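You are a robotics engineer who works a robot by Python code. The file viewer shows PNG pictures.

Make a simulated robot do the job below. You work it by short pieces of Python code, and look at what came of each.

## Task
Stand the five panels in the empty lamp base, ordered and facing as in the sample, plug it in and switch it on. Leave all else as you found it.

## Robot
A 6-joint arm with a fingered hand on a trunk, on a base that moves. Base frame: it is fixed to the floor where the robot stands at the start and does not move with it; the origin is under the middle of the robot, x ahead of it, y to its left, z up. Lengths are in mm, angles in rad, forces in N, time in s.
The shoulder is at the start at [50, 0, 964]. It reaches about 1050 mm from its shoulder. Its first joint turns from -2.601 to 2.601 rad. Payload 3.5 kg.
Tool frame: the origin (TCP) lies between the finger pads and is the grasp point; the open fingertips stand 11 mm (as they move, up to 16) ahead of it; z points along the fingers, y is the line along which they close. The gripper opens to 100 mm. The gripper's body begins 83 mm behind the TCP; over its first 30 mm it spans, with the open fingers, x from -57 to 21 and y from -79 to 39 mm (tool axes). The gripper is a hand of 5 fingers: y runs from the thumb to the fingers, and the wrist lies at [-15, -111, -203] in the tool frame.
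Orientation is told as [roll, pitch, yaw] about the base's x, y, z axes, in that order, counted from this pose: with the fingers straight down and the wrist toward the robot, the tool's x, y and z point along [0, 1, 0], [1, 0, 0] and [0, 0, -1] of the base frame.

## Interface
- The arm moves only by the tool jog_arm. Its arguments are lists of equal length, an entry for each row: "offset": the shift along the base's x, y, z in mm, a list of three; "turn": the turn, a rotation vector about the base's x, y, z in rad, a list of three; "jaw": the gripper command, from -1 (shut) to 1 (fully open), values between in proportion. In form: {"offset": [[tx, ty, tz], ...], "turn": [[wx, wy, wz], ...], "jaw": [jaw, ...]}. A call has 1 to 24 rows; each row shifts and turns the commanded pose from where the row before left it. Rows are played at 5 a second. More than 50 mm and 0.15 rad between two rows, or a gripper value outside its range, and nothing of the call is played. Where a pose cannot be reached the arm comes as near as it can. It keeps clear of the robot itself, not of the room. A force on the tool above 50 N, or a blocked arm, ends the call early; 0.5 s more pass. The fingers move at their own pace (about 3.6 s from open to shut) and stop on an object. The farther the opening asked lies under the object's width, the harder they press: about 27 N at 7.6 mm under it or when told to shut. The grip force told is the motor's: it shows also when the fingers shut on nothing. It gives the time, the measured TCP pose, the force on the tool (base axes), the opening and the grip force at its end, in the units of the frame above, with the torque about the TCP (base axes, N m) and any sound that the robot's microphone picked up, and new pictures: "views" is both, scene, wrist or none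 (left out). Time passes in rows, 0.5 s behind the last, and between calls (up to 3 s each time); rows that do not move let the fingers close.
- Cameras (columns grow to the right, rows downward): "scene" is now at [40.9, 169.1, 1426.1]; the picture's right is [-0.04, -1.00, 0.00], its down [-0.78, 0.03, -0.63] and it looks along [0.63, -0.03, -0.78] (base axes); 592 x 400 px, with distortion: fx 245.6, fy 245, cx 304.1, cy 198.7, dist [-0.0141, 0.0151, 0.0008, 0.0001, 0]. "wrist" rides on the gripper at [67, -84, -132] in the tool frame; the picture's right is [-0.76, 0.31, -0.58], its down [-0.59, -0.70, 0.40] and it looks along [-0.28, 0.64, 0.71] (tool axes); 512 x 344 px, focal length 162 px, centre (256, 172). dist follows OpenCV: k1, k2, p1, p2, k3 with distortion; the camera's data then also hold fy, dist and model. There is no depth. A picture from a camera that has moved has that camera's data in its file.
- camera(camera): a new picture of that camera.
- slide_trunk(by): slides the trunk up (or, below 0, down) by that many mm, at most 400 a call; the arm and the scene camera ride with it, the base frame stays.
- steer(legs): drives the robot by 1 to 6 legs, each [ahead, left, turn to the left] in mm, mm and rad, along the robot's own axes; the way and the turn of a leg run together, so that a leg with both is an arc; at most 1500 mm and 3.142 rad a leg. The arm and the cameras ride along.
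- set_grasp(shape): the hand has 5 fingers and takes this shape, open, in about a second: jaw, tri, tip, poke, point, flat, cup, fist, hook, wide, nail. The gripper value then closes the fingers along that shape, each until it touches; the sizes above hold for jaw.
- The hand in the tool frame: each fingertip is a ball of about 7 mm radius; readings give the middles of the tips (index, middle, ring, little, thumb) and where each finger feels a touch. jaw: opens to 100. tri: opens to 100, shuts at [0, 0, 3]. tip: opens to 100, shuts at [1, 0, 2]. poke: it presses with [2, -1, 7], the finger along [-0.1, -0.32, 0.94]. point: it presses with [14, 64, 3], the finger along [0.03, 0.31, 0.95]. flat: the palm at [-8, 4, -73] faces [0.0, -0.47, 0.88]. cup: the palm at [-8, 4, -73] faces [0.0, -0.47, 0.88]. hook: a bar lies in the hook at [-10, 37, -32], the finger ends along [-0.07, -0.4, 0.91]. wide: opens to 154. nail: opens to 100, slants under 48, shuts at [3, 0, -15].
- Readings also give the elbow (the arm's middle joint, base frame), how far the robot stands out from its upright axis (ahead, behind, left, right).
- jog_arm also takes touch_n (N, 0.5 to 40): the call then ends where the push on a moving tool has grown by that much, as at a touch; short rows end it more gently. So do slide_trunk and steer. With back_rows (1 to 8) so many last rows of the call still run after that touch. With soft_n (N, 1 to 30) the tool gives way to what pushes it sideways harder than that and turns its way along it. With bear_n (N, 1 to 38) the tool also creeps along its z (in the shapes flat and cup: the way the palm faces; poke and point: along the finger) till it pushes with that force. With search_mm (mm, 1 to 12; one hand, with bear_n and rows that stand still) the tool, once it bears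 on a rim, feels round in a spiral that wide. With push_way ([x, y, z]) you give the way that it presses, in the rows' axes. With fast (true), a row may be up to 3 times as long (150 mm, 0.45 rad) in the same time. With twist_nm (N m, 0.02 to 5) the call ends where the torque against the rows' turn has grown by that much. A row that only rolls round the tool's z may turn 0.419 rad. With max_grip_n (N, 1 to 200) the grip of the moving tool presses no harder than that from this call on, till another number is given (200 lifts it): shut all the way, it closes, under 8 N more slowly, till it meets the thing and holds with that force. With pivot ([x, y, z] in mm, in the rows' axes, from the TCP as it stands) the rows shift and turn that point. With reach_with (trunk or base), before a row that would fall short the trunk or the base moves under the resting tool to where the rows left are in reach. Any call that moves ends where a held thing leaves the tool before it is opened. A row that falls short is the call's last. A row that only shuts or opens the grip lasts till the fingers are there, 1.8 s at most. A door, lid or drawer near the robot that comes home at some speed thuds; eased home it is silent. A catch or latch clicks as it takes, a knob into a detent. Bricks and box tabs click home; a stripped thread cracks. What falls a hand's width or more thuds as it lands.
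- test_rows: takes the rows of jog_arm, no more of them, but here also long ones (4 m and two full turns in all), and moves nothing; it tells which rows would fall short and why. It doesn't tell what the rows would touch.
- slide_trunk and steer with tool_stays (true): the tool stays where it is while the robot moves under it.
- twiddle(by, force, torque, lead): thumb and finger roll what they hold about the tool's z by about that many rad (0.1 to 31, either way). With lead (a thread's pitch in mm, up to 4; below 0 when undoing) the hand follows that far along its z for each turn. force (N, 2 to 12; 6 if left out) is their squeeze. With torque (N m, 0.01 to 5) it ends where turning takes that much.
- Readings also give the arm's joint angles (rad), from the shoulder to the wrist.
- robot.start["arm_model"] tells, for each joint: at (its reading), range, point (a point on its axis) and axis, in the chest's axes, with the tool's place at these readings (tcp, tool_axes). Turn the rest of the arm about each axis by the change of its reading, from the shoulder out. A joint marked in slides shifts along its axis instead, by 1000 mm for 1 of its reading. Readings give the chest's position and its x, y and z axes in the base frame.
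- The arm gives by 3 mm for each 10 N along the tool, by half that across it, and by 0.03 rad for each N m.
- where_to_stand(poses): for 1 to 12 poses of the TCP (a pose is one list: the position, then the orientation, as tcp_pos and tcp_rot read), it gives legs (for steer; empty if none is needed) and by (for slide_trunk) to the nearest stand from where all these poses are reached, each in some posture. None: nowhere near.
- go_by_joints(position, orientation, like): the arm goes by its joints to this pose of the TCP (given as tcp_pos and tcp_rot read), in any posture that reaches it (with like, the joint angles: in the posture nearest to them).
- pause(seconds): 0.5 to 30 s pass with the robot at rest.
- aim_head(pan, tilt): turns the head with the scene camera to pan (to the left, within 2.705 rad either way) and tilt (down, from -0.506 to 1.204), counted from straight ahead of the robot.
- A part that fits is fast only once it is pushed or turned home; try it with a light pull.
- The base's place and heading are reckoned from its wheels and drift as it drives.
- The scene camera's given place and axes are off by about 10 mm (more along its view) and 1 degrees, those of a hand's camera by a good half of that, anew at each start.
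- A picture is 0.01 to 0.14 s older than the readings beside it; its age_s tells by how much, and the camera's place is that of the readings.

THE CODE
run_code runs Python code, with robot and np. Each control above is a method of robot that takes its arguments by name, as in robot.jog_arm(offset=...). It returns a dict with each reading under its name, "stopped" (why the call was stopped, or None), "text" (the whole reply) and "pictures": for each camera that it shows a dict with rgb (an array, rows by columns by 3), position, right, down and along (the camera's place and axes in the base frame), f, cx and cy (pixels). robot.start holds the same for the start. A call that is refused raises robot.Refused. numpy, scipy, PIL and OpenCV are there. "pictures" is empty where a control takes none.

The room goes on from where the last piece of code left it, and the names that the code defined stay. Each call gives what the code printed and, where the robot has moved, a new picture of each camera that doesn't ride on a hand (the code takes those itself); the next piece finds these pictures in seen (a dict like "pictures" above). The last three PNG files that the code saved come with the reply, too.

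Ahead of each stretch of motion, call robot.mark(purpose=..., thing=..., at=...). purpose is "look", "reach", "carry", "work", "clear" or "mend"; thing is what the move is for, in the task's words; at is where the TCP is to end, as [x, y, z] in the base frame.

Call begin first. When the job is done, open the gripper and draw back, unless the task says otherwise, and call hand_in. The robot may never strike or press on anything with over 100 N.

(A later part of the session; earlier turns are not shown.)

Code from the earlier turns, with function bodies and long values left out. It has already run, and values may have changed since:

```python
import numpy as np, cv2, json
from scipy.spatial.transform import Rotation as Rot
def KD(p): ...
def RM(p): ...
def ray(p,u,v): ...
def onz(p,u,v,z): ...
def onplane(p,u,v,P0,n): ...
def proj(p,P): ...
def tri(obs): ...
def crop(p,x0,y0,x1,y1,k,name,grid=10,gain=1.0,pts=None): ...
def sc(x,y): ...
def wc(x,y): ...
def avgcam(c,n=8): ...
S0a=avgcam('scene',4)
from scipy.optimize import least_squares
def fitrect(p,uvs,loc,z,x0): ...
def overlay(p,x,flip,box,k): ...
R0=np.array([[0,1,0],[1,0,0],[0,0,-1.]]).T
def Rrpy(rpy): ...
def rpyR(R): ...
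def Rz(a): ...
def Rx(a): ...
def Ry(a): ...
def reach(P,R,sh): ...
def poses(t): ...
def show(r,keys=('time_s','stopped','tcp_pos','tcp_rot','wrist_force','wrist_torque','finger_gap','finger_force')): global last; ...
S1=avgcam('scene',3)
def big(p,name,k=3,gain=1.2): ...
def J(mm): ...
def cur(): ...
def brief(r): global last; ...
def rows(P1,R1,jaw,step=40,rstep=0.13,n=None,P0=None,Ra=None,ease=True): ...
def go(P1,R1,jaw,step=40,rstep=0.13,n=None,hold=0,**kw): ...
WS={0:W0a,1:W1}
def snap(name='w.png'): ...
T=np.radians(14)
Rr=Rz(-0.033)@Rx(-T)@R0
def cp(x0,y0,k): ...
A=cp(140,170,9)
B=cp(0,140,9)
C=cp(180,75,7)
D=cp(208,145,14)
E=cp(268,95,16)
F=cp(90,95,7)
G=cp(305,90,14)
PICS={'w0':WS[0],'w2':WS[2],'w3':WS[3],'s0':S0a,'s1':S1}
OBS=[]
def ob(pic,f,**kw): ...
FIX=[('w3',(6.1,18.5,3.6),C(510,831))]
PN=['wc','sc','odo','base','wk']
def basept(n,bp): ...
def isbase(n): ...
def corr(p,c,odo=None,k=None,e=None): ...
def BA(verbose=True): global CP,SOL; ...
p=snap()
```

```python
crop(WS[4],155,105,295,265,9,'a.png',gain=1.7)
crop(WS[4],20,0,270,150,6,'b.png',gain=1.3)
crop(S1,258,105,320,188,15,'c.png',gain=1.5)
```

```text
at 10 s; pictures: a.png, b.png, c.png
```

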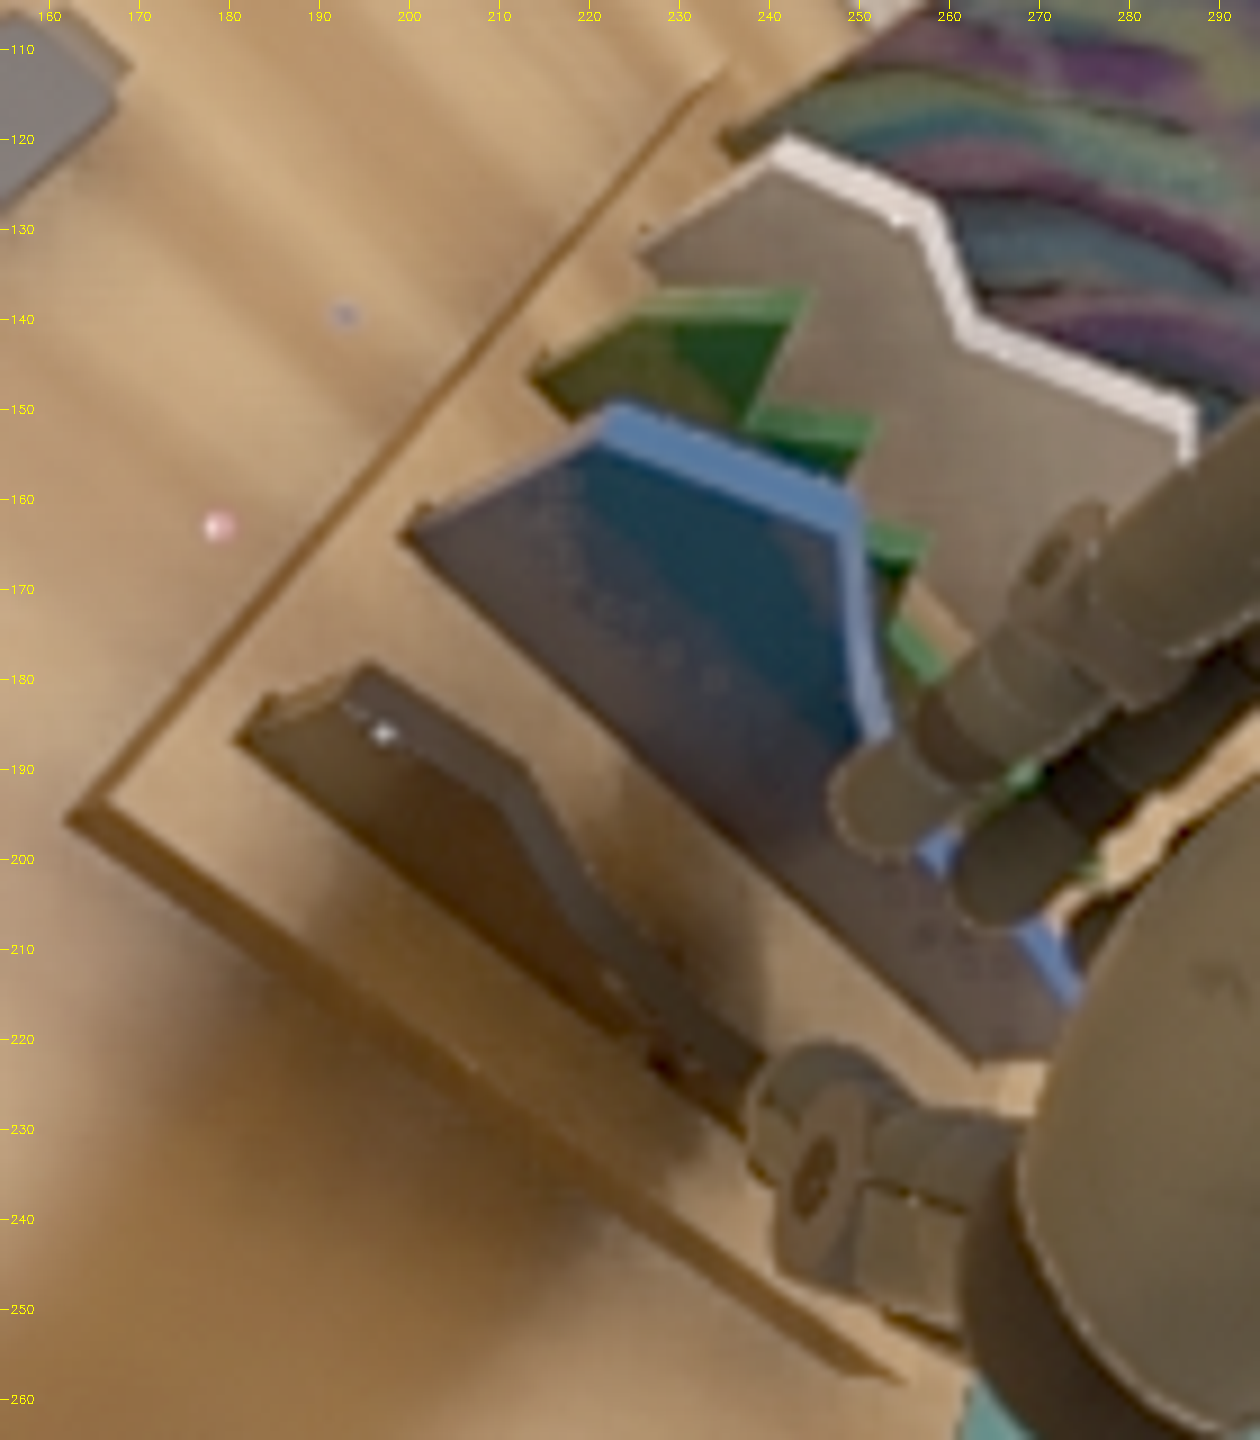

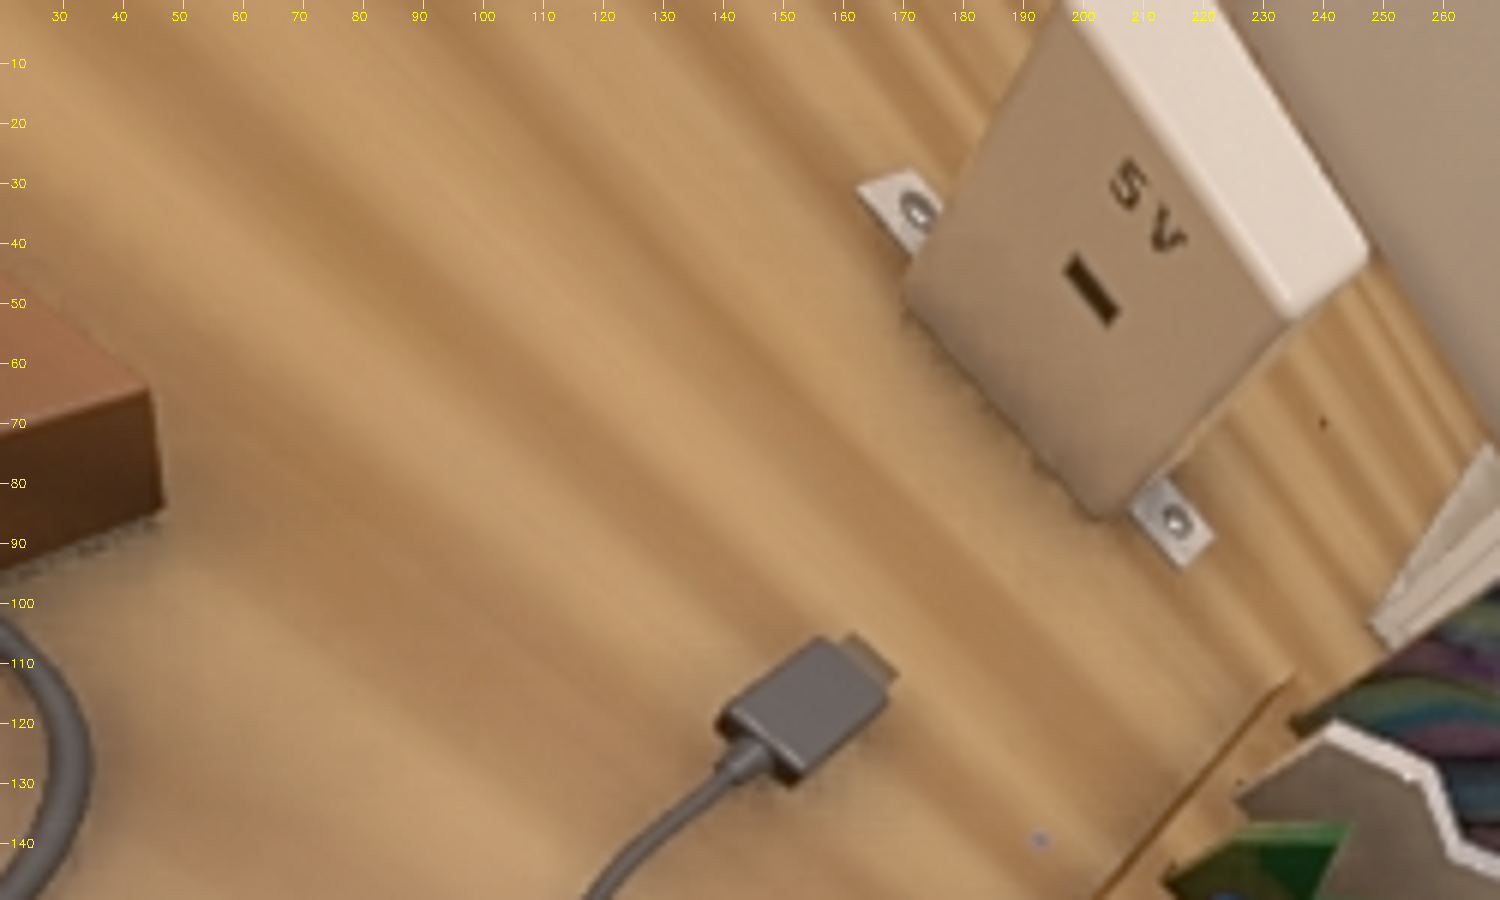

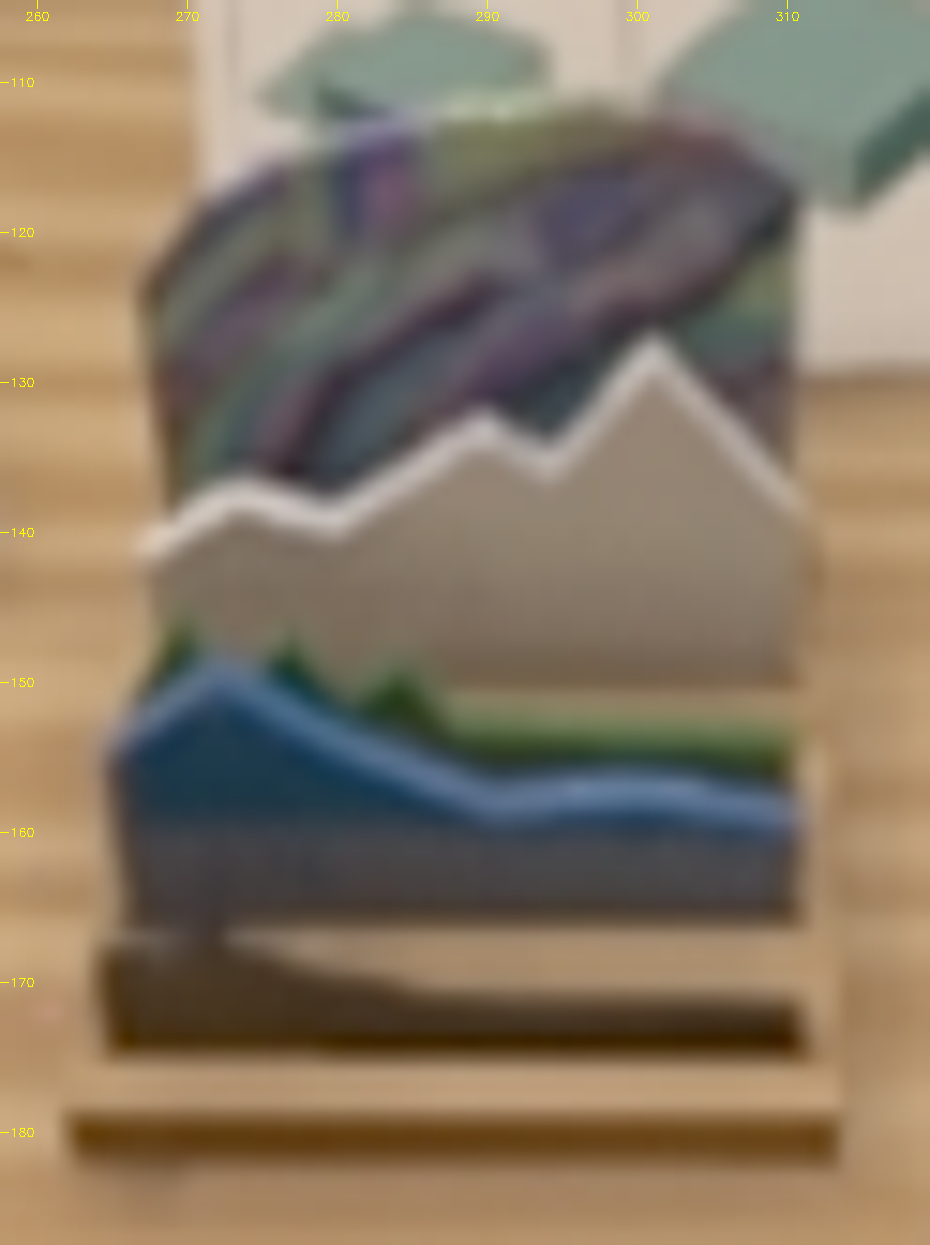

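```python
PICS['w4']=WS[4]
H=cp(155,105,9);I=cp(20,0,6);K=cp(258,105,15)
ob('w4',H,rackFL=(108,797),rackFLb=(60,822),rackFR=(908,1383),rackFRb=(835,1376),darkLb=(231,740),bluepk=(848,510),pink=(220,526),vio=(344,315),rackBL=(735,62),blueLb=(395,538),blueRb=(978,1067),greenLb=(524,377),whiteLb=(634,256),skyLb=(718,144),blueLt=(594,438),whiteLt=(768,161))
ob('w4',I,b_BR=(150,388),port=(1091,290),screwL=(917,209),screwR=(1175,521),sockTFR=(1295,322),sockTBR=(1373,252),plugback=(757,750),cardBL=(1367,624))
ob('w3',C,pink=(212,883),vio=(263,750),rackBL=(459,556),blueLb=(305,884),greenLb=(361,778),whiteLb=(412,686),skyLb=(455,608),blueLt=(420,864),whiteLt=(492,662))
ob('s1',K,pink=(45,1012),blueRb=(803,926),blueLb=(125,928))
ob('s0',G,blueRb=(810,843))
ob('w4',wc,vio2=(758,832));ob('w3',wc,vio2=(778,834))
BA()
```

```text
wc [ 3.73  -2.954  2.389  0.012 -0.004  0.   ] +- [1.042 1.035 3.792 0.003 0.004 0.003]
sc [ 4.441  0.783 -4.199 -0.008 -0.003 -0.009] +- [3.731 3.447 3.283 0.004 0.004 0.003]
odo [-0.128 -0.257 -0.002] +- [1.585 1.91  0.003]
wk [ 0.035 -0.528 -0.425] +- [0.286 0.283 0.296]
base [609.506 321.337   0.024 876.157 130.449 198.094  21.86  149.956   8.785   0.243] +- [2.507 2.093 0.003 3.229 0.591 0.678 0.104 0.527 0.176 0.218]
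blueLb [708.705  81.04  862.805] +- [2.72  2.594 3.514]
blueLt [707.522  80.576 912.154] +- [2.861 2.599 3.509]
blueRb [703.194 -67.683 864.46 ] +- [2.564 3.036 3.187]
bluepk [714.219  52.346 930.845] +- [2.631 2.602 3.069]
cardBL [923.67   71.066 849.754] +- [5.889 3.172 4.82 ]
cardTL [1074.866   72.615 1109.977] +- [6.042 3.036 3.143]
darkLb [667.926  82.612 864.222] +- [2.477 2.536 3.34 ]
darkRb [662.675 -65.882 865.743] +- [5.86  3.148 6.003]
greenLb [748.986  79.705 862.468] +- [3.369 2.753 4.118]
pink [699.924  98.91  847.486] +- [2.695 2.554 3.608]
plugback [707.993 155.112 853.48 ] +- [2.684 2.433 3.423]
port [836.034 183.388 896.365] +- [3.385 2.462 3.421]
rackBL [848.482  83.98  864.244] +- [4.427 2.845 4.167]
rackFL [653.089  90.23  862.801] +- [2.425 2.499 3.32 ]
rackFLb [652.036  90.468 849.639] +- [2.438 2.517 3.347]
rackFR [647.151 -72.888 863.413] +- [2.315 2.985 3.108]
rackFRb [647.036 -72.534 847.878] +- [2.36  3.017 3.218]
screwL [863.835 230.696 851.699] +- [3.652 2.543 3.742]
screwR [865.965 137.679 851.369] +- [3.993 2.631 3.892]
skyLb [829.072  76.155 862.758] +- [4.26  2.878 4.193]
sockTBL [894.182 218.376 934.685] +- [5.626 2.468 4.268]
sockTBR [895.887 150.668 934.953] +- [3.744 2.52  3.321]
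sockTFL [836.898 216.954 931.961] +- [4.738 2.395 4.099]
sockTFR [838.886 148.714 932.513] +- [3.371 2.457 3.228]
vio [743.863 105.458 847.385] +- [3.201 2.613 4.068]
vio2 [626.122 -94.599 847.962] +- [ 4.3   20.073 18.279]
whiteLb [793.159  75.478 858.3  ] +- [3.889 2.851 4.24 ]
whiteLt [785.236  78.777 902.82 ] +- [3.542 2.702 3.598]
whitepk [791.23  -37.781 953.107] +- [7.178 3.036 5.349]
rms 0.1930850061992985 fix [ 0.203 -0.099]
at 10 s; pictures: none, as the robot has not moved
```

```python
ZT=849.0; thr=-0.036
ex=Rz(thr)@[1,0,0]; ey=Rz(thr)@[0,1,0]
c0=np.array([665.6,8.2,863])
w4=CP['w4'];s1=CP['s1']
def pf(p,f,i,pts,da=.5):
    P=np.array([onplane(p,*f(*q),c0+ex*(40*i+da),ex) for q in pts]); return np.round(np.c_[(P-c0)@ey,P[:,2]-ZT],1).tolist()
print('slot',[(onz(w4,*H(*q),863)-c0)@np.c_[ex,ey] for q in [(231,740),(268,692),(395,538),(424,500),(978,1067),(745,1143),(620,1037)]])
print('dark f',pf(w4,H,0,[(333,703),(385,735),(492,800),(565,915),(630,1010),(690,1063),(750,1105)]))
print('dark b',pf(w4,H,0,[(368,660),(420,690),(527,762),(595,865),(665,970),(765,1057)],da=6.5))
print('dark b s',pf(s1,K,0,[(100,935),(215,925),(320,970),(430,993),(600,997),(805,1000)],da=6.5))
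print('blue f',pf(w4,H,1,[(594,438),(836,533),(845,650),(860,735),(1065,1003)]))
print('blue b',pf(w4,H,1,[(620,398),(858,490),(870,620),(893,730)],da=6.5))
print('blue s',pf(s1,K,1,[(108,755),(225,675),(340,745),(492,808),(640,793),(803,820)],da=3.5))
print('green f',pf(w4,H,2,[(625,320),(795,318),(745,425),(866,447),(915,565),(888,640),(925,683)]))
print('green b',pf(w4,H,2,[(648,289),(814,289),(882,417),(930,535),(950,665)],da=6.5))
print('green s',pf(s1,K,2,[(480,725),(790,735)],da=3.5))
print('white f',pf(w4,H,3,[(768,161),(915,232),(957,342),(1178,432)]))
print('white s',pf(s1,K,3,[(138,553),(238,498),(333,523),(483,425),(550,465),(653,352),(805,510)],da=3.5))
print('sky s',pf(s1,K,4,[(140,290),(200,215),(280,165),(400,130),(500,115),(600,110),(700,125),(800,190)],da=3.5))
# finger outline in the tool frame
Pt,Rt=np.array(WS[4]['r']['tcp_pos']),Rrpy(WS[4]['r']['tcp_rot'])
def intool(uv,x): return Rt.T@(onplane(w4,*uv,Pt+Rt@[x,0,0],Rt[:,0])-Pt)
for n,q,x in [('tip',(880,803),6),('DIP',(955,735),8),('back DIP',(925,685),11),('PIP hub',(1048,560),19),('PIP back',(1095,500),17),('mid back',(1008,620),13),('thumb hub',(815,1180),11),('thumb hub',(815,1180),16),('thumb back',(785,1275),11),('thumb tip',(828,1115),0)]: print(n,intool(H(*q),x))
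print('MCP',intool(wc(925,412),16),intool(wc(950,402),16))
```

```text
slot [array([-0.033, 74.431]), array([ 8.412, 74.634]), array([39.959, 74.429]), array([48.475, 74.645]), array([ 41.377, -76.068]), array([  0.401, -30.275]), array([1.275, 0.158])]
dark f [[73.3, 39.2], [66.5, 41.5], [52.2, 46.5], [29.6, 35.2], [7.5, 25.1], [-7.0, 24.0], [-19.3, 25.7]]
dark b [[73.8, 41.8], [67.2, 44.6], [51.8, 48.6], [31.8, 40.0], [8.0, 29.9], [-15.8, 29.2]]
dark b s [[72.6, 44.8], [48.5, 47.8], [27.8, 34.9], [5.1, 28.3], [-30.8, 27.3], [-74.0, 26.7]]
blue f [[73.4, 62.0], [47.1, 83.3], [29.2, 69.4], [13.6, 59.0], [-56.9, 48.5]]
blue b [[74.5, 64.3], [48.4, 85.6], [28.5, 70.9], [7.9, 58.3]]
blue s [[72.8, 61.4], [46.1, 83.2], [23.8, 64.4], [-7.4, 47.0], [-39.0, 51.4], [-73.8, 44.0]]
green f [[74.0, 40.5], [61.2, 67.4], [49.4, 44.9], [37.1, 61.6], [13.2, 52.9], [0.1, 35.7], [-11.7, 35.3]]
green b [[74.7, 43.0], [61.7, 68.9], [37.9, 63.1], [14.1, 54.5], [-14.0, 37.3]]
green s [[-2.8, 35.5], [-71.8, 33.0]]
white f [[74.1, 51.4], [50.9, 66.4], [29.4, 59.3], [-4.4, 85.2]]
white s [[75.4, 51.2], [51.4, 66.6], [30.7, 59.8], [-4.0, 86.5], [-18.3, 75.9], [-41.2, 105.6], [-75.0, 64.0]]
sky s [[74.1, 93.1], [58.7, 112.4], [40.1, 124.9], [13.5, 133.5], [-8.1, 137.3], [-29.6, 138.6], [-51.1, 135.1], [-73.0, 119.3]]
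tip [ 6.    19.168  4.784]
DIP [  8.     20.855 -12.17 ]
back DIP [11.    29.447 -5.774]
PIP hub [ 19.     22.376 -40.595]
PIP back [ 17.     32.334 -41.968]
mid back [ 13.     28.055 -24.723]
thumb hub [ 11.    -35.132 -23.685]
thumb hub [ 16.    -38.995 -33.609]
thumb back [ 11.    -43.05  -24.487]
thumb tip [ -0.    -19.285   0.485]
MCP [ 16.     36.436 -77.003] [ 16.     32.724 -85.071]
at 10 s; pictures: none, as the robot has not moved
```

```python
thr=-0.034; ex=Rz(thr)@[1,0,0]; ey=Rz(thr)@[0,1,0]
def rack(i,b,h,da=0): return np.array([c0[0],c0[1],ZT])+ex*(40*i+4.3+da)+ey*b+[0,0,h]
def path(wps,P0=None,Ra=None):
    if P0 is None: P0,Ra=cur()
    a=dict(offset=[],turn=[],jaw=[])
    for P1,R1,jw,kw in wps:
        b=rows(P1,R1,jw,P0=P0,Ra=Ra,**kw)
        for k in a: a[k]+=b[k]
        P0=np.array(P1,float); Ra=R1 if R1 is not None else Ra
    return a
Rr=Rz(thr)@Rx(-T)@R0
g=rack(0,36,31,-1)
robot.mark(purpose='reach',thing='dark panel',at=g.tolist())
r=robot.jog_arm(**path([(rack(0,36,62,-1.5),Rr,J(19),dict(step=15)),(g,Rr,J(19),dict(step=6))]),touch_n=3); brief(r)
p=snap(None); crop(p,170,130,310,280,8,'a.png',gain=1.8)
```

```text
time_s: 13.9 | tcp_pos: [669.7, 43.5, 882.8] | tcp_rot: [-0.245, -0.003, -0.026] | wrist_force: [-3.5, -0.7, -0.1] | wrist_torque: [-0.02, -0.05, 0.0] | finger_gap: 17.7 | finger_force: 0.1 | fingertips: [[5.5, 15.6, 4.0], [-11.1, 15.6, 3.8], [-26.8, 17.4, 1.2], [-42.7, 18.9, -11.1], [0.3, -18.9, 3.1]] | touch: [-, [-11.7, 49.5, -30.1], -, -, -] | joint angles: [-0.557, 1.335, 0.0, 0.04, -0.642, -0.965, 0.775] | joints allow a turn about the tool's z of: [1.745, -2.967] | trunk travel left (down, up): [-701.0, 9.0] | stopped in row 11: the force on the tool changed by as much as was asked; the commanded pose now lies on the row's line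, as far along as the tool got
wrist pic 5
at 14 s; pictures: scene, a.png
```

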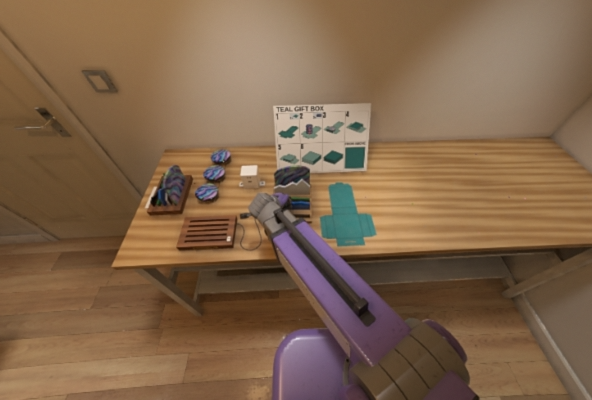

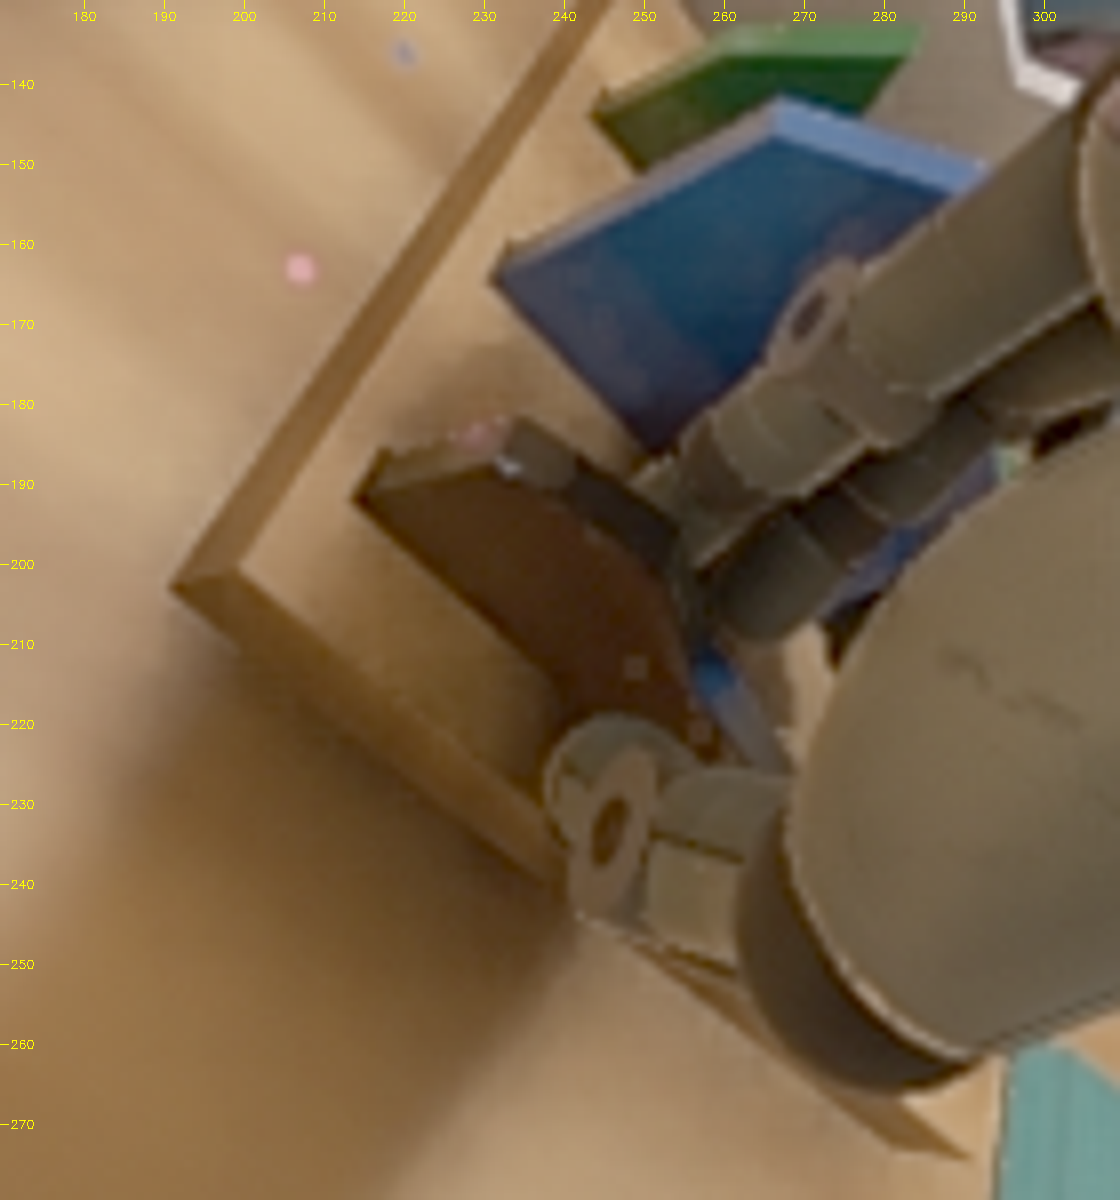

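```python
def wcam(p): return corr(p,SOL['wc'],None,SOL['wk'])
L=cp(170,130,8)
w5=wcam(WS[5])
for n,q in dict(rackFL=(240,568),rackFLb=(166,588),darkLb=(350,497),blueLb=(486,280),greenLb=(587,117),pink=(300,269),vio=(403,52),blueLt=(768,130),rackFR=(972,1158)).items():
    print(n,np.array(L(*q))-proj(w5,SOL[n])[0])
big(WS[5],'w.png',gain=1.5)
crop(seen['scene'],230,160,330,240,12,'s.png',gain=1.3)
```

```text
rackFL [1.547 2.251]
rackFLb [0.435 1.859]
darkLb [0.431 1.636]
blueLb [0.533 1.781]
greenLb [0.359 1.744]
pink [0.273 2.041]
vio [0.141 1.885]
blueLt [ 2.119 -3.094]
rackFR [0.335 0.532]
at 14 s; pictures: w.png, s.png
```

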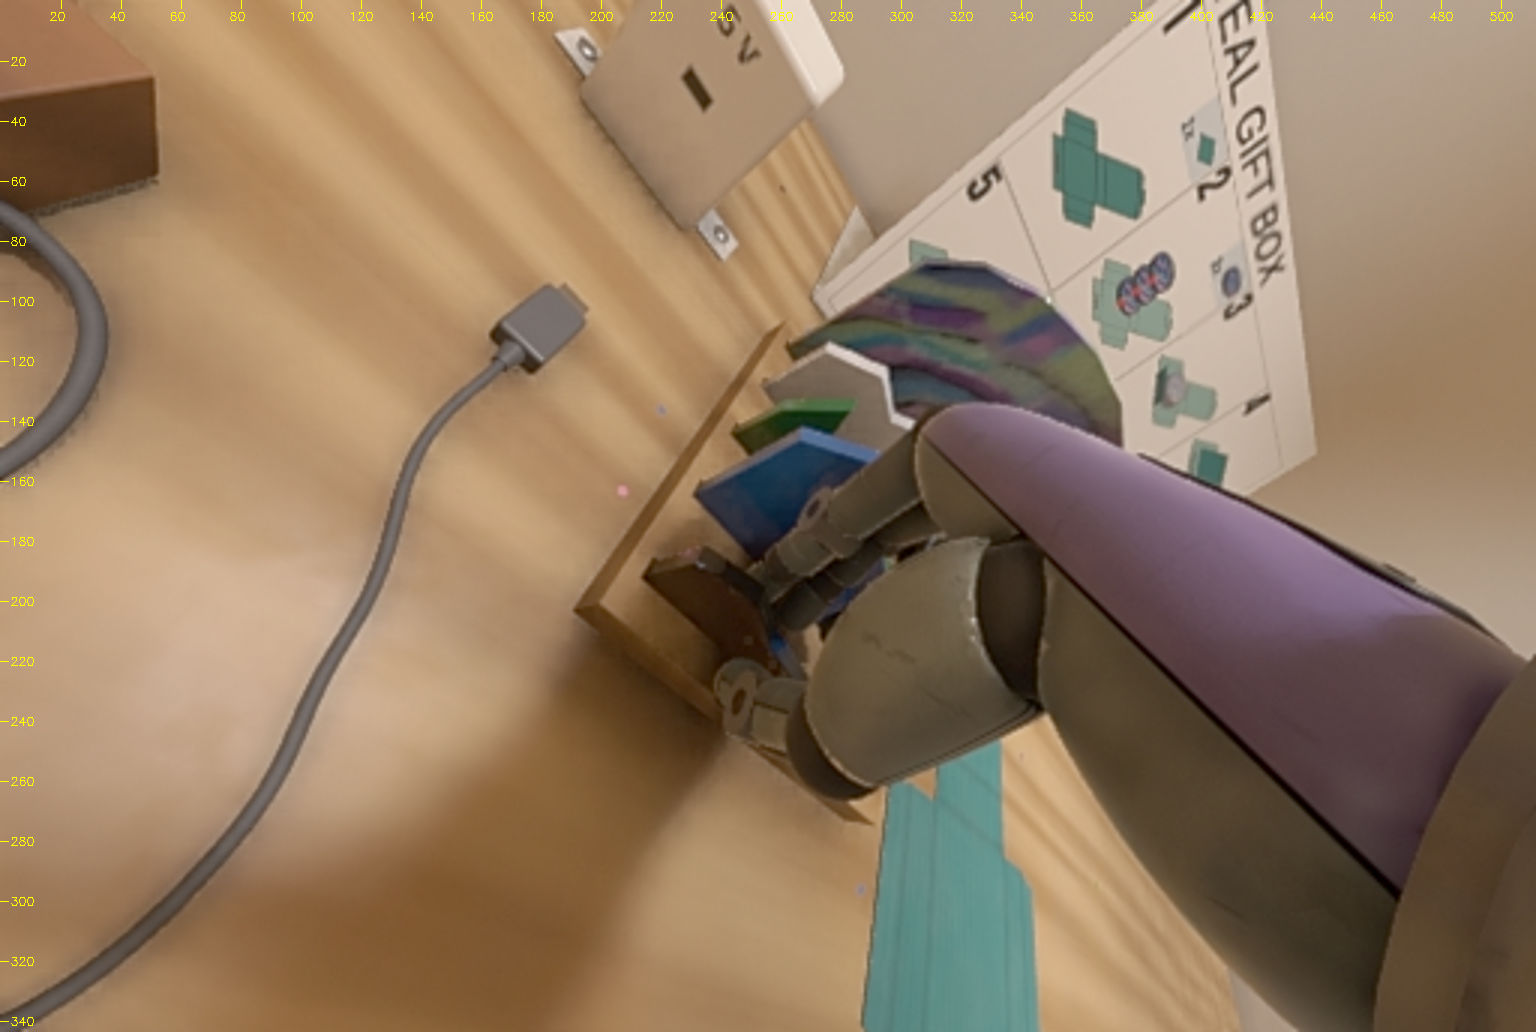

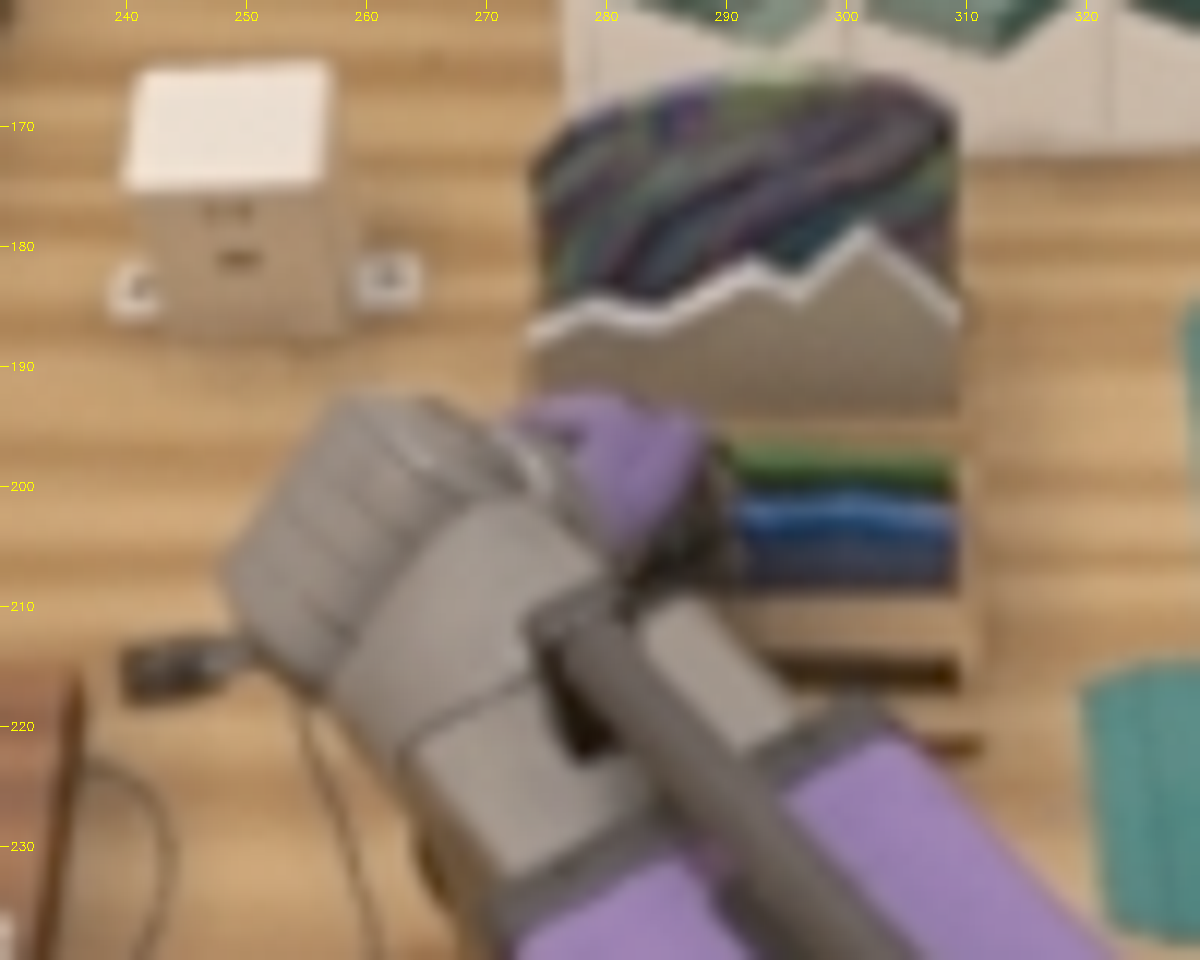

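```python
import inspect
PICS['w5']=WS[5]
ob('w5',L,rackFL=(236,568),rackFLb=(166,588),darkLb=(350,497),blueLb=(486,280),greenLb=(587,117),pink=(300,269),vio=(403,52),rackFR=(972,1158),rackFRb=(890,1148))
ob('w5',wc,port=(697,88),screwL=(588,49),screwR=(720,234),b_BR=(154,74),plugback=(517,351),vio2=(861,889),cardBL=(812,295),rackBL=(787,319),skyLb=(785,348),sockTFR=(819,108))
ESD=[.8,.8,.8,.004,.004,.004]
def BA(verbose=True,show_names=None):
    global SOL,CP
    names=sorted({n for _,n,_ in OBS if not isbase(n)}); names=[n for n in names if sum(o[1]==n for o in OBS)>1]
    blocks={'wc':(np.zeros(6),[4,4,5,.008,.008,.008]),'sc':(np.zeros(6),[7,7,12,.014,.014,.014]),'odo':(np.zeros(3),[3,3,.006]),
      'wk':(np.array([0,-.5,-.5]),[.3,.3,.3]),'base':(np.array([610,322,0.02,878,132,200,22,150,8,0.]),[50,50,.1,50,10,10,2,10,3,5])}
    for k in PICS: blocks['e'+k]=(np.zeros(6),ESD if k[0]=='w' else [.6,.6,.6,.001,.001,.001])
    for n in names: blocks[n]=(tri([(PICS[p],*uv) for p,m,uv in OBS if m==n])[0],[300]*3)
    keys=list(blocks); x0=np.concatenate([blocks[k][0] for k in keys]); sg=np.concatenate([blocks[k][1] for k in keys]); ix=np.cumsum([0]+[len(blocks[k][0]) for k in keys])
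    y0=(np.concatenate([SOL.get(k,blocks[k][0]) for k in keys])-x0)/sg
    use=[o for o in OBS if isbase(o[1]) or o[1] in names]
    def un(y): x=x0+y*sg; return {k:x[ix[i]:ix[i+1]] for i,k in enumerate(keys)}
    def cams(v): return {k:corr(p,v['wc'] if k[0]=='w' else v['sc'],v['odo'] if k in('w0','s0') else None,v['wk'] if k[0]=='w' else None,v['e'+k]) for k,p in PICS.items()}
    def f(y):
        v=un(y);cs=cams(v);res=np.zeros((len(use),2))
        for k in cs:
            ii=[i for i,o in enumerate(use) if o[0]==k]
            if ii: res[ii]=proj(cs[k],[basept(use[i][1],v['base']) if isbase(use[i][1]) else v[use[i][1]] for i in ii])-[use[i][2] for i in ii]
        fx=[proj(corr(PICS[k],v['wc'],None,v['wk']),np.array(PICS[k]['r']['tcp_pos'])+Rrpy(PICS[k]['r']['tcp_rot'])@t)[0]-uv for k,t,uv in FIX]
        return np.r_[res.ravel()/.35,np.ravel(fx)/.8,y]
    r=least_squares(f,y0,loss='soft_l1',f_scale=2,x_scale='jac')
    SOL=un(r.x);CP=cams(SOL); sd=np.sqrt(np.diag(np.linalg.inv(r.jac.T@r.jac)))*sg
    for i,k in enumerate(keys):
        if show_names is None or k in show_names or k[0]=='e' or k in PN: print(k,np.round(SOL[k],4),'+-',sd[ix[i]:ix[i+1]][:4].round(3))
    res=r.fun[:2*len(use)].reshape(-1,2)*.35; print('rms',res.std(),'fix',r.fun[2*len(use):2*len(use)+2*len(FIX)]*.8)
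    for o,e in zip(use,res):
        if np.abs(e).max()>.8: print(o[:2],e)
BA(show_names=['darkLb','blueLb','blueRb','greenLb','skyLb','rackFL','rackFR','rackFLb','port','pink'])
for k,p in WS.items():
    Pt,Rt=np.array(p['r']['tcp_pos']),Rrpy(p['r']['tcp_rot']); print(k,Rt.T@(p['position']-Pt),Rt.T@p['along'])
def truepose(p,k):
    e=SOL['e'+k];Re=Rot.from_rotvec(e[3:]).as_matrix();Pt,Rt=np.array(p['r']['tcp_pos']),Rrpy(p['r']['tcp_rot']);c=wcam(p)['position']
    return c+e[:3]+Re@(Pt-c),Re@Rt
Pt,Rt=truepose(WS[5],'w5');print(Pt,rpyR(Rt),(Pt-SOL['darkLb'])@np.c_[ex,ey,[0,0,1]])
```

```text
wc [ 3.197 -3.09   2.106  0.009 -0.001  0.002] +- [1.114 1.123 4.289 0.004]
sc [ 3.801  1.674 -7.479 -0.009 -0.001 -0.007] +- [3.976 3.718 4.329 0.005]
odo [ 0.035  0.753 -0.002] +- [1.734 2.004 0.003]
wk [ 0.028 -0.507 -0.44 ] +- [0.289 0.284 0.295]
base [609.903 321.363   0.021 874.93  130.9   198.849  21.956 150.561   8.823   0.323] +- [2.824 2.309 0.004 3.47 ]
ew0 [-0.  0.  0. -0. -0. -0.] +- [0.8   0.8   0.8   0.004]
ew2 [ 0.243  0.082 -0.095  0.003 -0.002  0.002] +- [0.77  0.765 0.747 0.003]
ew3 [-0.146 -0.233 -0.122 -0.     0.002 -0.001] +- [0.604 0.655 0.623 0.003]
es0 [ 0.001  0.03   0.03   0.    -0.    -0.   ] +- [0.592 0.594 0.578 0.001]
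es1 [-0.023 -0.056 -0.024 -0.     0.     0.   ] +- [0.591 0.594 0.577 0.001]
ew4 [-0.217 -0.689 -0.04  -0.001  0.001  0.001] +- [0.566 0.678 0.564 0.003]
ew5 [ 0.16   0.968  0.249  0.    -0.002 -0.   ] +- [0.597 0.7   0.609 0.003]
blueLb [708.481  79.599 862.028] +- [2.879 2.699 3.641]
blueRb [702.504 -69.865 863.765] +- [2.822 3.165 3.534]
darkLb [667.843  81.37  862.869] +- [2.68  2.634 3.558]
greenLb [748.761  78.117 861.827] +- [3.262 2.809 3.842]
pink [699.986  97.452 845.85 ] +- [2.886 2.659 3.78 ]
port [836.367 181.932 895.673] +- [3.491 2.675 3.608]
rackFL [652.625  88.971 862.007] +- [2.633 2.595 3.553]
rackFLb [651.802  89.29  848.126] +- [2.643 2.61  3.602]
rackFR [646.419 -74.965 862.645] +- [2.586 3.077 3.382]
skyLb [828.294  74.604 862.927] +- [3.904 2.972 3.932]
rms 0.1900222670280785 fix [ 0.142 -0.086]
0 [  66.448  -82.797 -130.951] [-0.284  0.641  0.713]
1 [  65.949  -82.898 -131.651] [-0.284  0.643  0.712]
2 [  66.548  -83.598 -131.05 ] [-0.286  0.642  0.712]
3 [  67.283  -81.89  -131.15 ] [-0.282  0.639  0.715]
4 [  67.659  -82.428 -130.953] [-0.283  0.641  0.713]
5 [  66.108  -83.29  -131.203] [-0.283  0.64   0.714]
[670.005  44.448 883.165] [-0.245 -0.005 -0.026] [  3.415 -36.827  20.296]
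at 14 s; pictures: none, as the robot has not moved
```

```python
Z=[0,0,0]
r=robot.jog_arm(offset=[[0,0,-2.5],Z,Z,Z],turn=[Z]*4,jaw=[J(14),-1,-1,-1],max_grip_n=20); brief(r)
p=snap(None); crop(p,170,130,310,280,8,'a.png',gain=1.8)
```

```text
time_s: 15.4 | tcp_pos: [670.9, 43.8, 883.3] | tcp_rot: [-0.247, -0.003, -0.026] | wrist_force: [2.0, 0.6, 3.2] | mean force: [1.3, 1.01, 2.01] | wrist_torque: [-0.1, -0.11, 0.0] | finger_gap: 10.0 | finger_force: 19.6 | fingertips: [[5.0, 13.2, 3.0], [-11.3, 8.1, 2.6], [-27.8, 6.2, 0.6], [-42.6, 10.3, -11.0], [0.5, -4.2, -0.1]] | touch: [[4.9, 8.0, 2.7], [-8.0, 8.9, 7.1], -, -, [0.8, 1.3, -0.2]] | joint angles: [-0.555, 1.333, 0.0, 0.04, -0.646, -0.965, 0.775] | joints allow a turn about the tool's z of: [1.745, -2.967] | trunk travel left (down, up): [-701.0, 9.0]
wrist pic 6
at 15 s; pictures: scene, a.png
```

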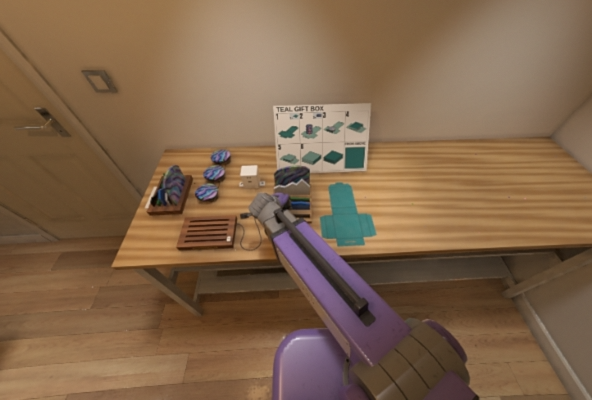

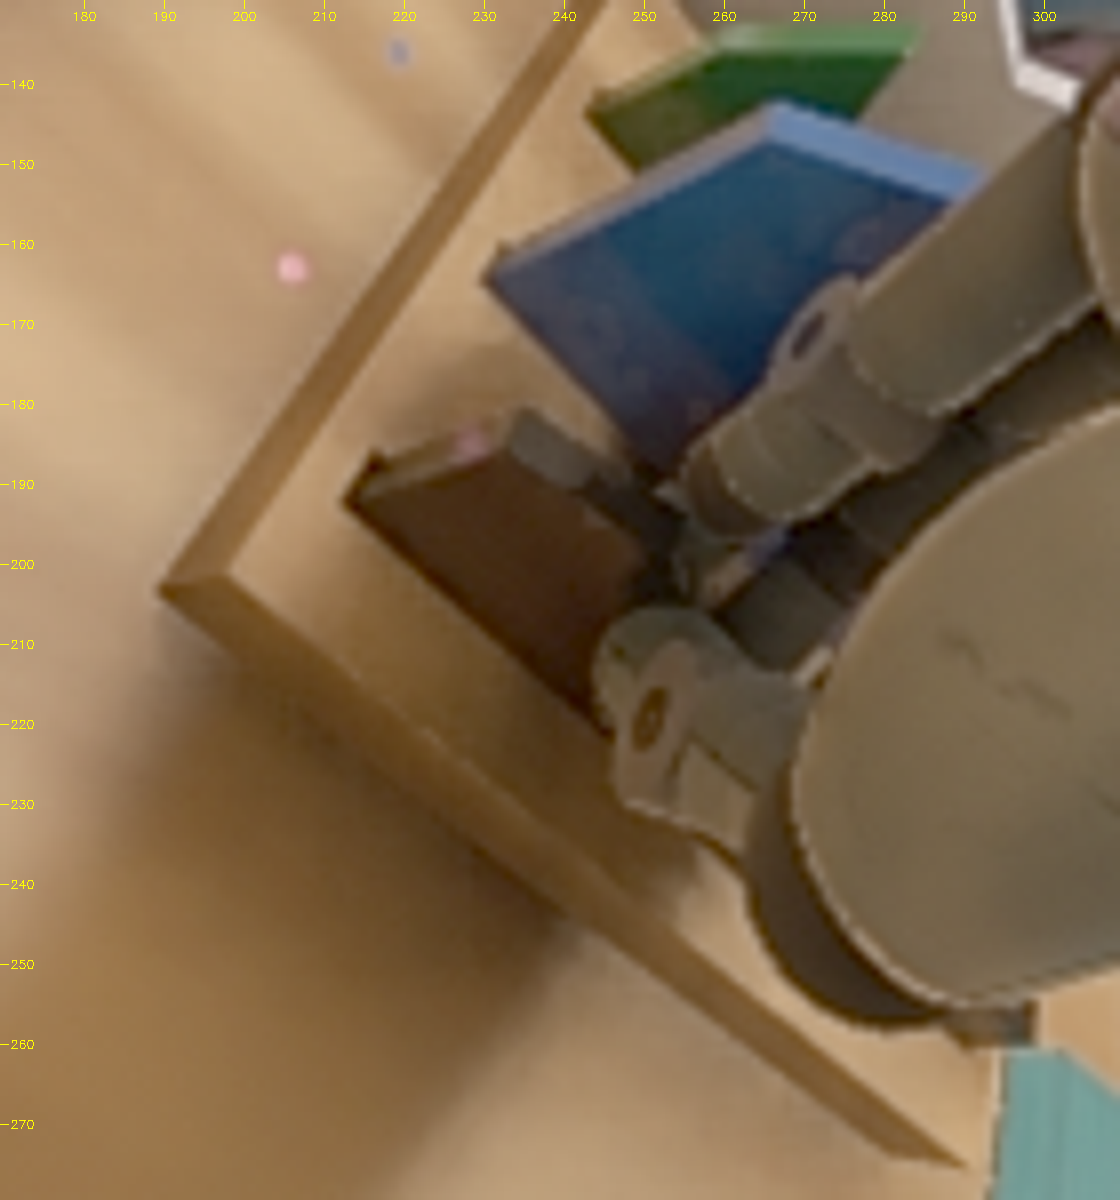

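```python
SH=np.array([130,-185,1206.])
for tx in (0,4,8):
    R_=Rz(np.pi+.02)@Ry(-np.radians(tx))@Rx(-T)@R0
    print(tx,[(round(L),round(np.degrees(a),1)) for L,a in [reach(P,R_,SH) for P in ([566,283,890],[566,283,925],[632,361,950],[632,361,975],[610,272,930],[610,272,1010])]])
Rd=Rz(thr)@Ry(-np.radians(4))@Rx(-T)@R0
print(Rd@[0,0,-30])
P,R=cur()
g=np.array([670.6,44.0,875.0])
robot.mark(purpose='mend',thing='dark panel',at=g.tolist())
r=robot.jog_arm(**path([([670.3,44,883.3],Rd,J(18),dict(n=2)),(g,Rd,J(18),dict(n=3))]),touch_n=6); brief(r)
p=snap(None); crop(p,170,130,310,280,8,'a.png',gain=1.8)
```

```text
0 [(709, np.float64(103.3)), (705, np.float64(105.7)), (802, np.float64(107.1)), (801, np.float64(108.6)), (732, np.float64(107.7)), (728, np.float64(113.0))]
4 [(722, np.float64(106.1)), (716, np.float64(108.4)), (814, np.float64(109.7)), (812, np.float64(111.1)), (745, np.float64(110.5)), (740, np.float64(115.6))]
8 [(734, np.float64(108.9)), (728, np.float64(111.1)), (825, np.float64(112.2)), (823, np.float64(113.5)), (756, np.float64(113.2)), (751, np.float64(118.0))]
[-1.783  7.322 29.038]
time_s: 17.4 | tcp_pos: [670.5, 43.3, 881.5] | tcp_rot: [-0.248, -0.069, -0.036] | wrist_force: [0.0, 0.6, 0.4] | wrist_torque: [-0.01, 0.01, -0.01] | finger_gap: 17.2 | finger_force: 0.1 | fingertips: [[5.6, 15.1, 3.3], [-10.9, 14.9, 3.3], [-27.7, 11.6, 1.5], [-42.5, 13.1, -11.5], [1.0, -9.3, -0.4]] | joint angles: [-0.572, 1.312, 0.0, 0.033, -0.73, -0.93, 0.867] | joints allow a turn about the tool's z of: [1.92, -3.142] | trunk travel left (down, up): [-701.0, 9.0] | stopped in row 5: the force on the tool changed by as much as was asked; the commanded pose now lies on the row's line, as far along as the tool got
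wrist pic 7
at 17 s; pictures: scene, a.png
```

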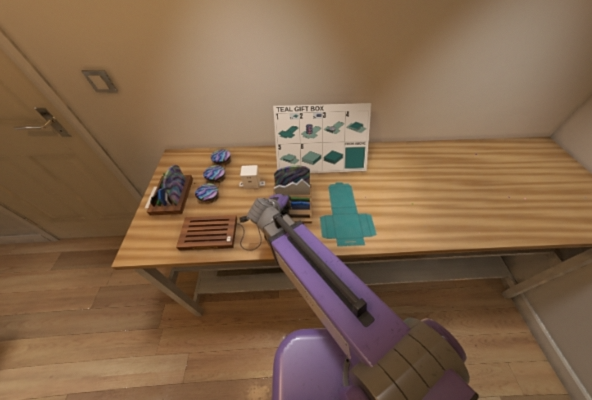

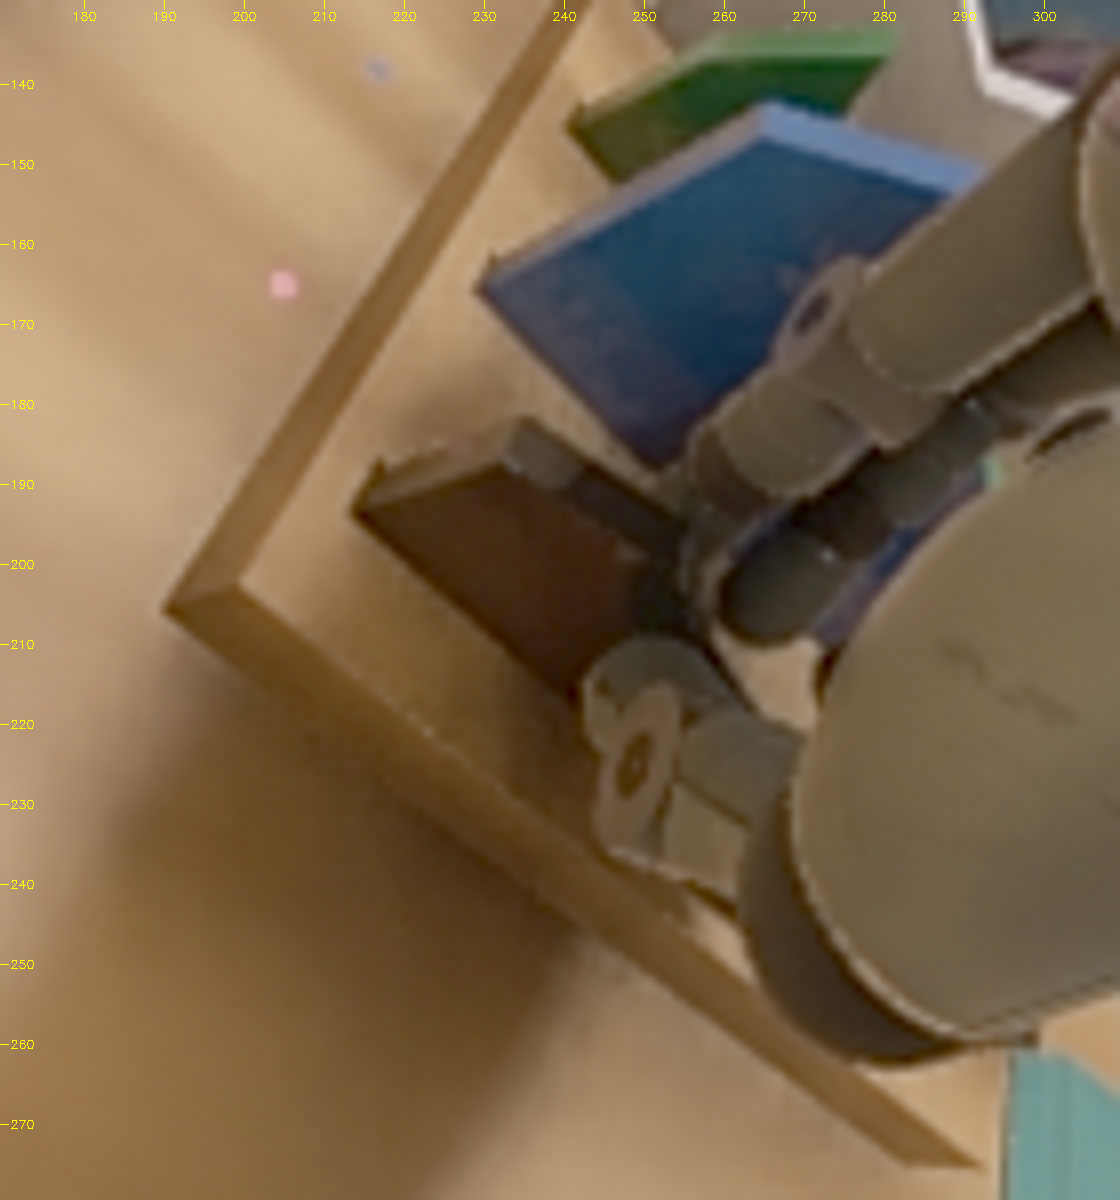

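```python
r=robot.jog_arm(offset=[[0,0,-1.5]]*4,turn=[Z]*4,jaw=[J(18)]*4,touch_n=4); brief(r)
p=snap(None); crop(p,170,130,310,280,8,'a.png',gain=1.8)
```

```text
time_s: 18.5 | tcp_pos: [670.1, 41.8, 876.8] | tcp_rot: [-0.246, -0.068, -0.037] | wrist_force: [0.0, 0.6, 0.4] | wrist_torque: [0.03, -0.02, -0.03] | finger_gap: 17.6 | finger_force: 0.0 | fingertips: [[6.4, 15.7, 4.4], [-10.4, 15.8, 3.6], [-27.5, 17.4, 1.2], [-41.9, 17.7, -11.0], [0.6, -16.6, 2.8]] | touch: [-, [-11.8, 48.9, -29.6], -, -, -] | joint angles: [-0.572, 1.302, 0.0, 0.035, -0.735, -0.922, 0.876] | joints allow a turn about the tool's z of: [1.92, -3.142] | trunk travel left (down, up): [-701.0, 9.0]
wrist pic 8
at 19 s; pictures: scene, a.png
```

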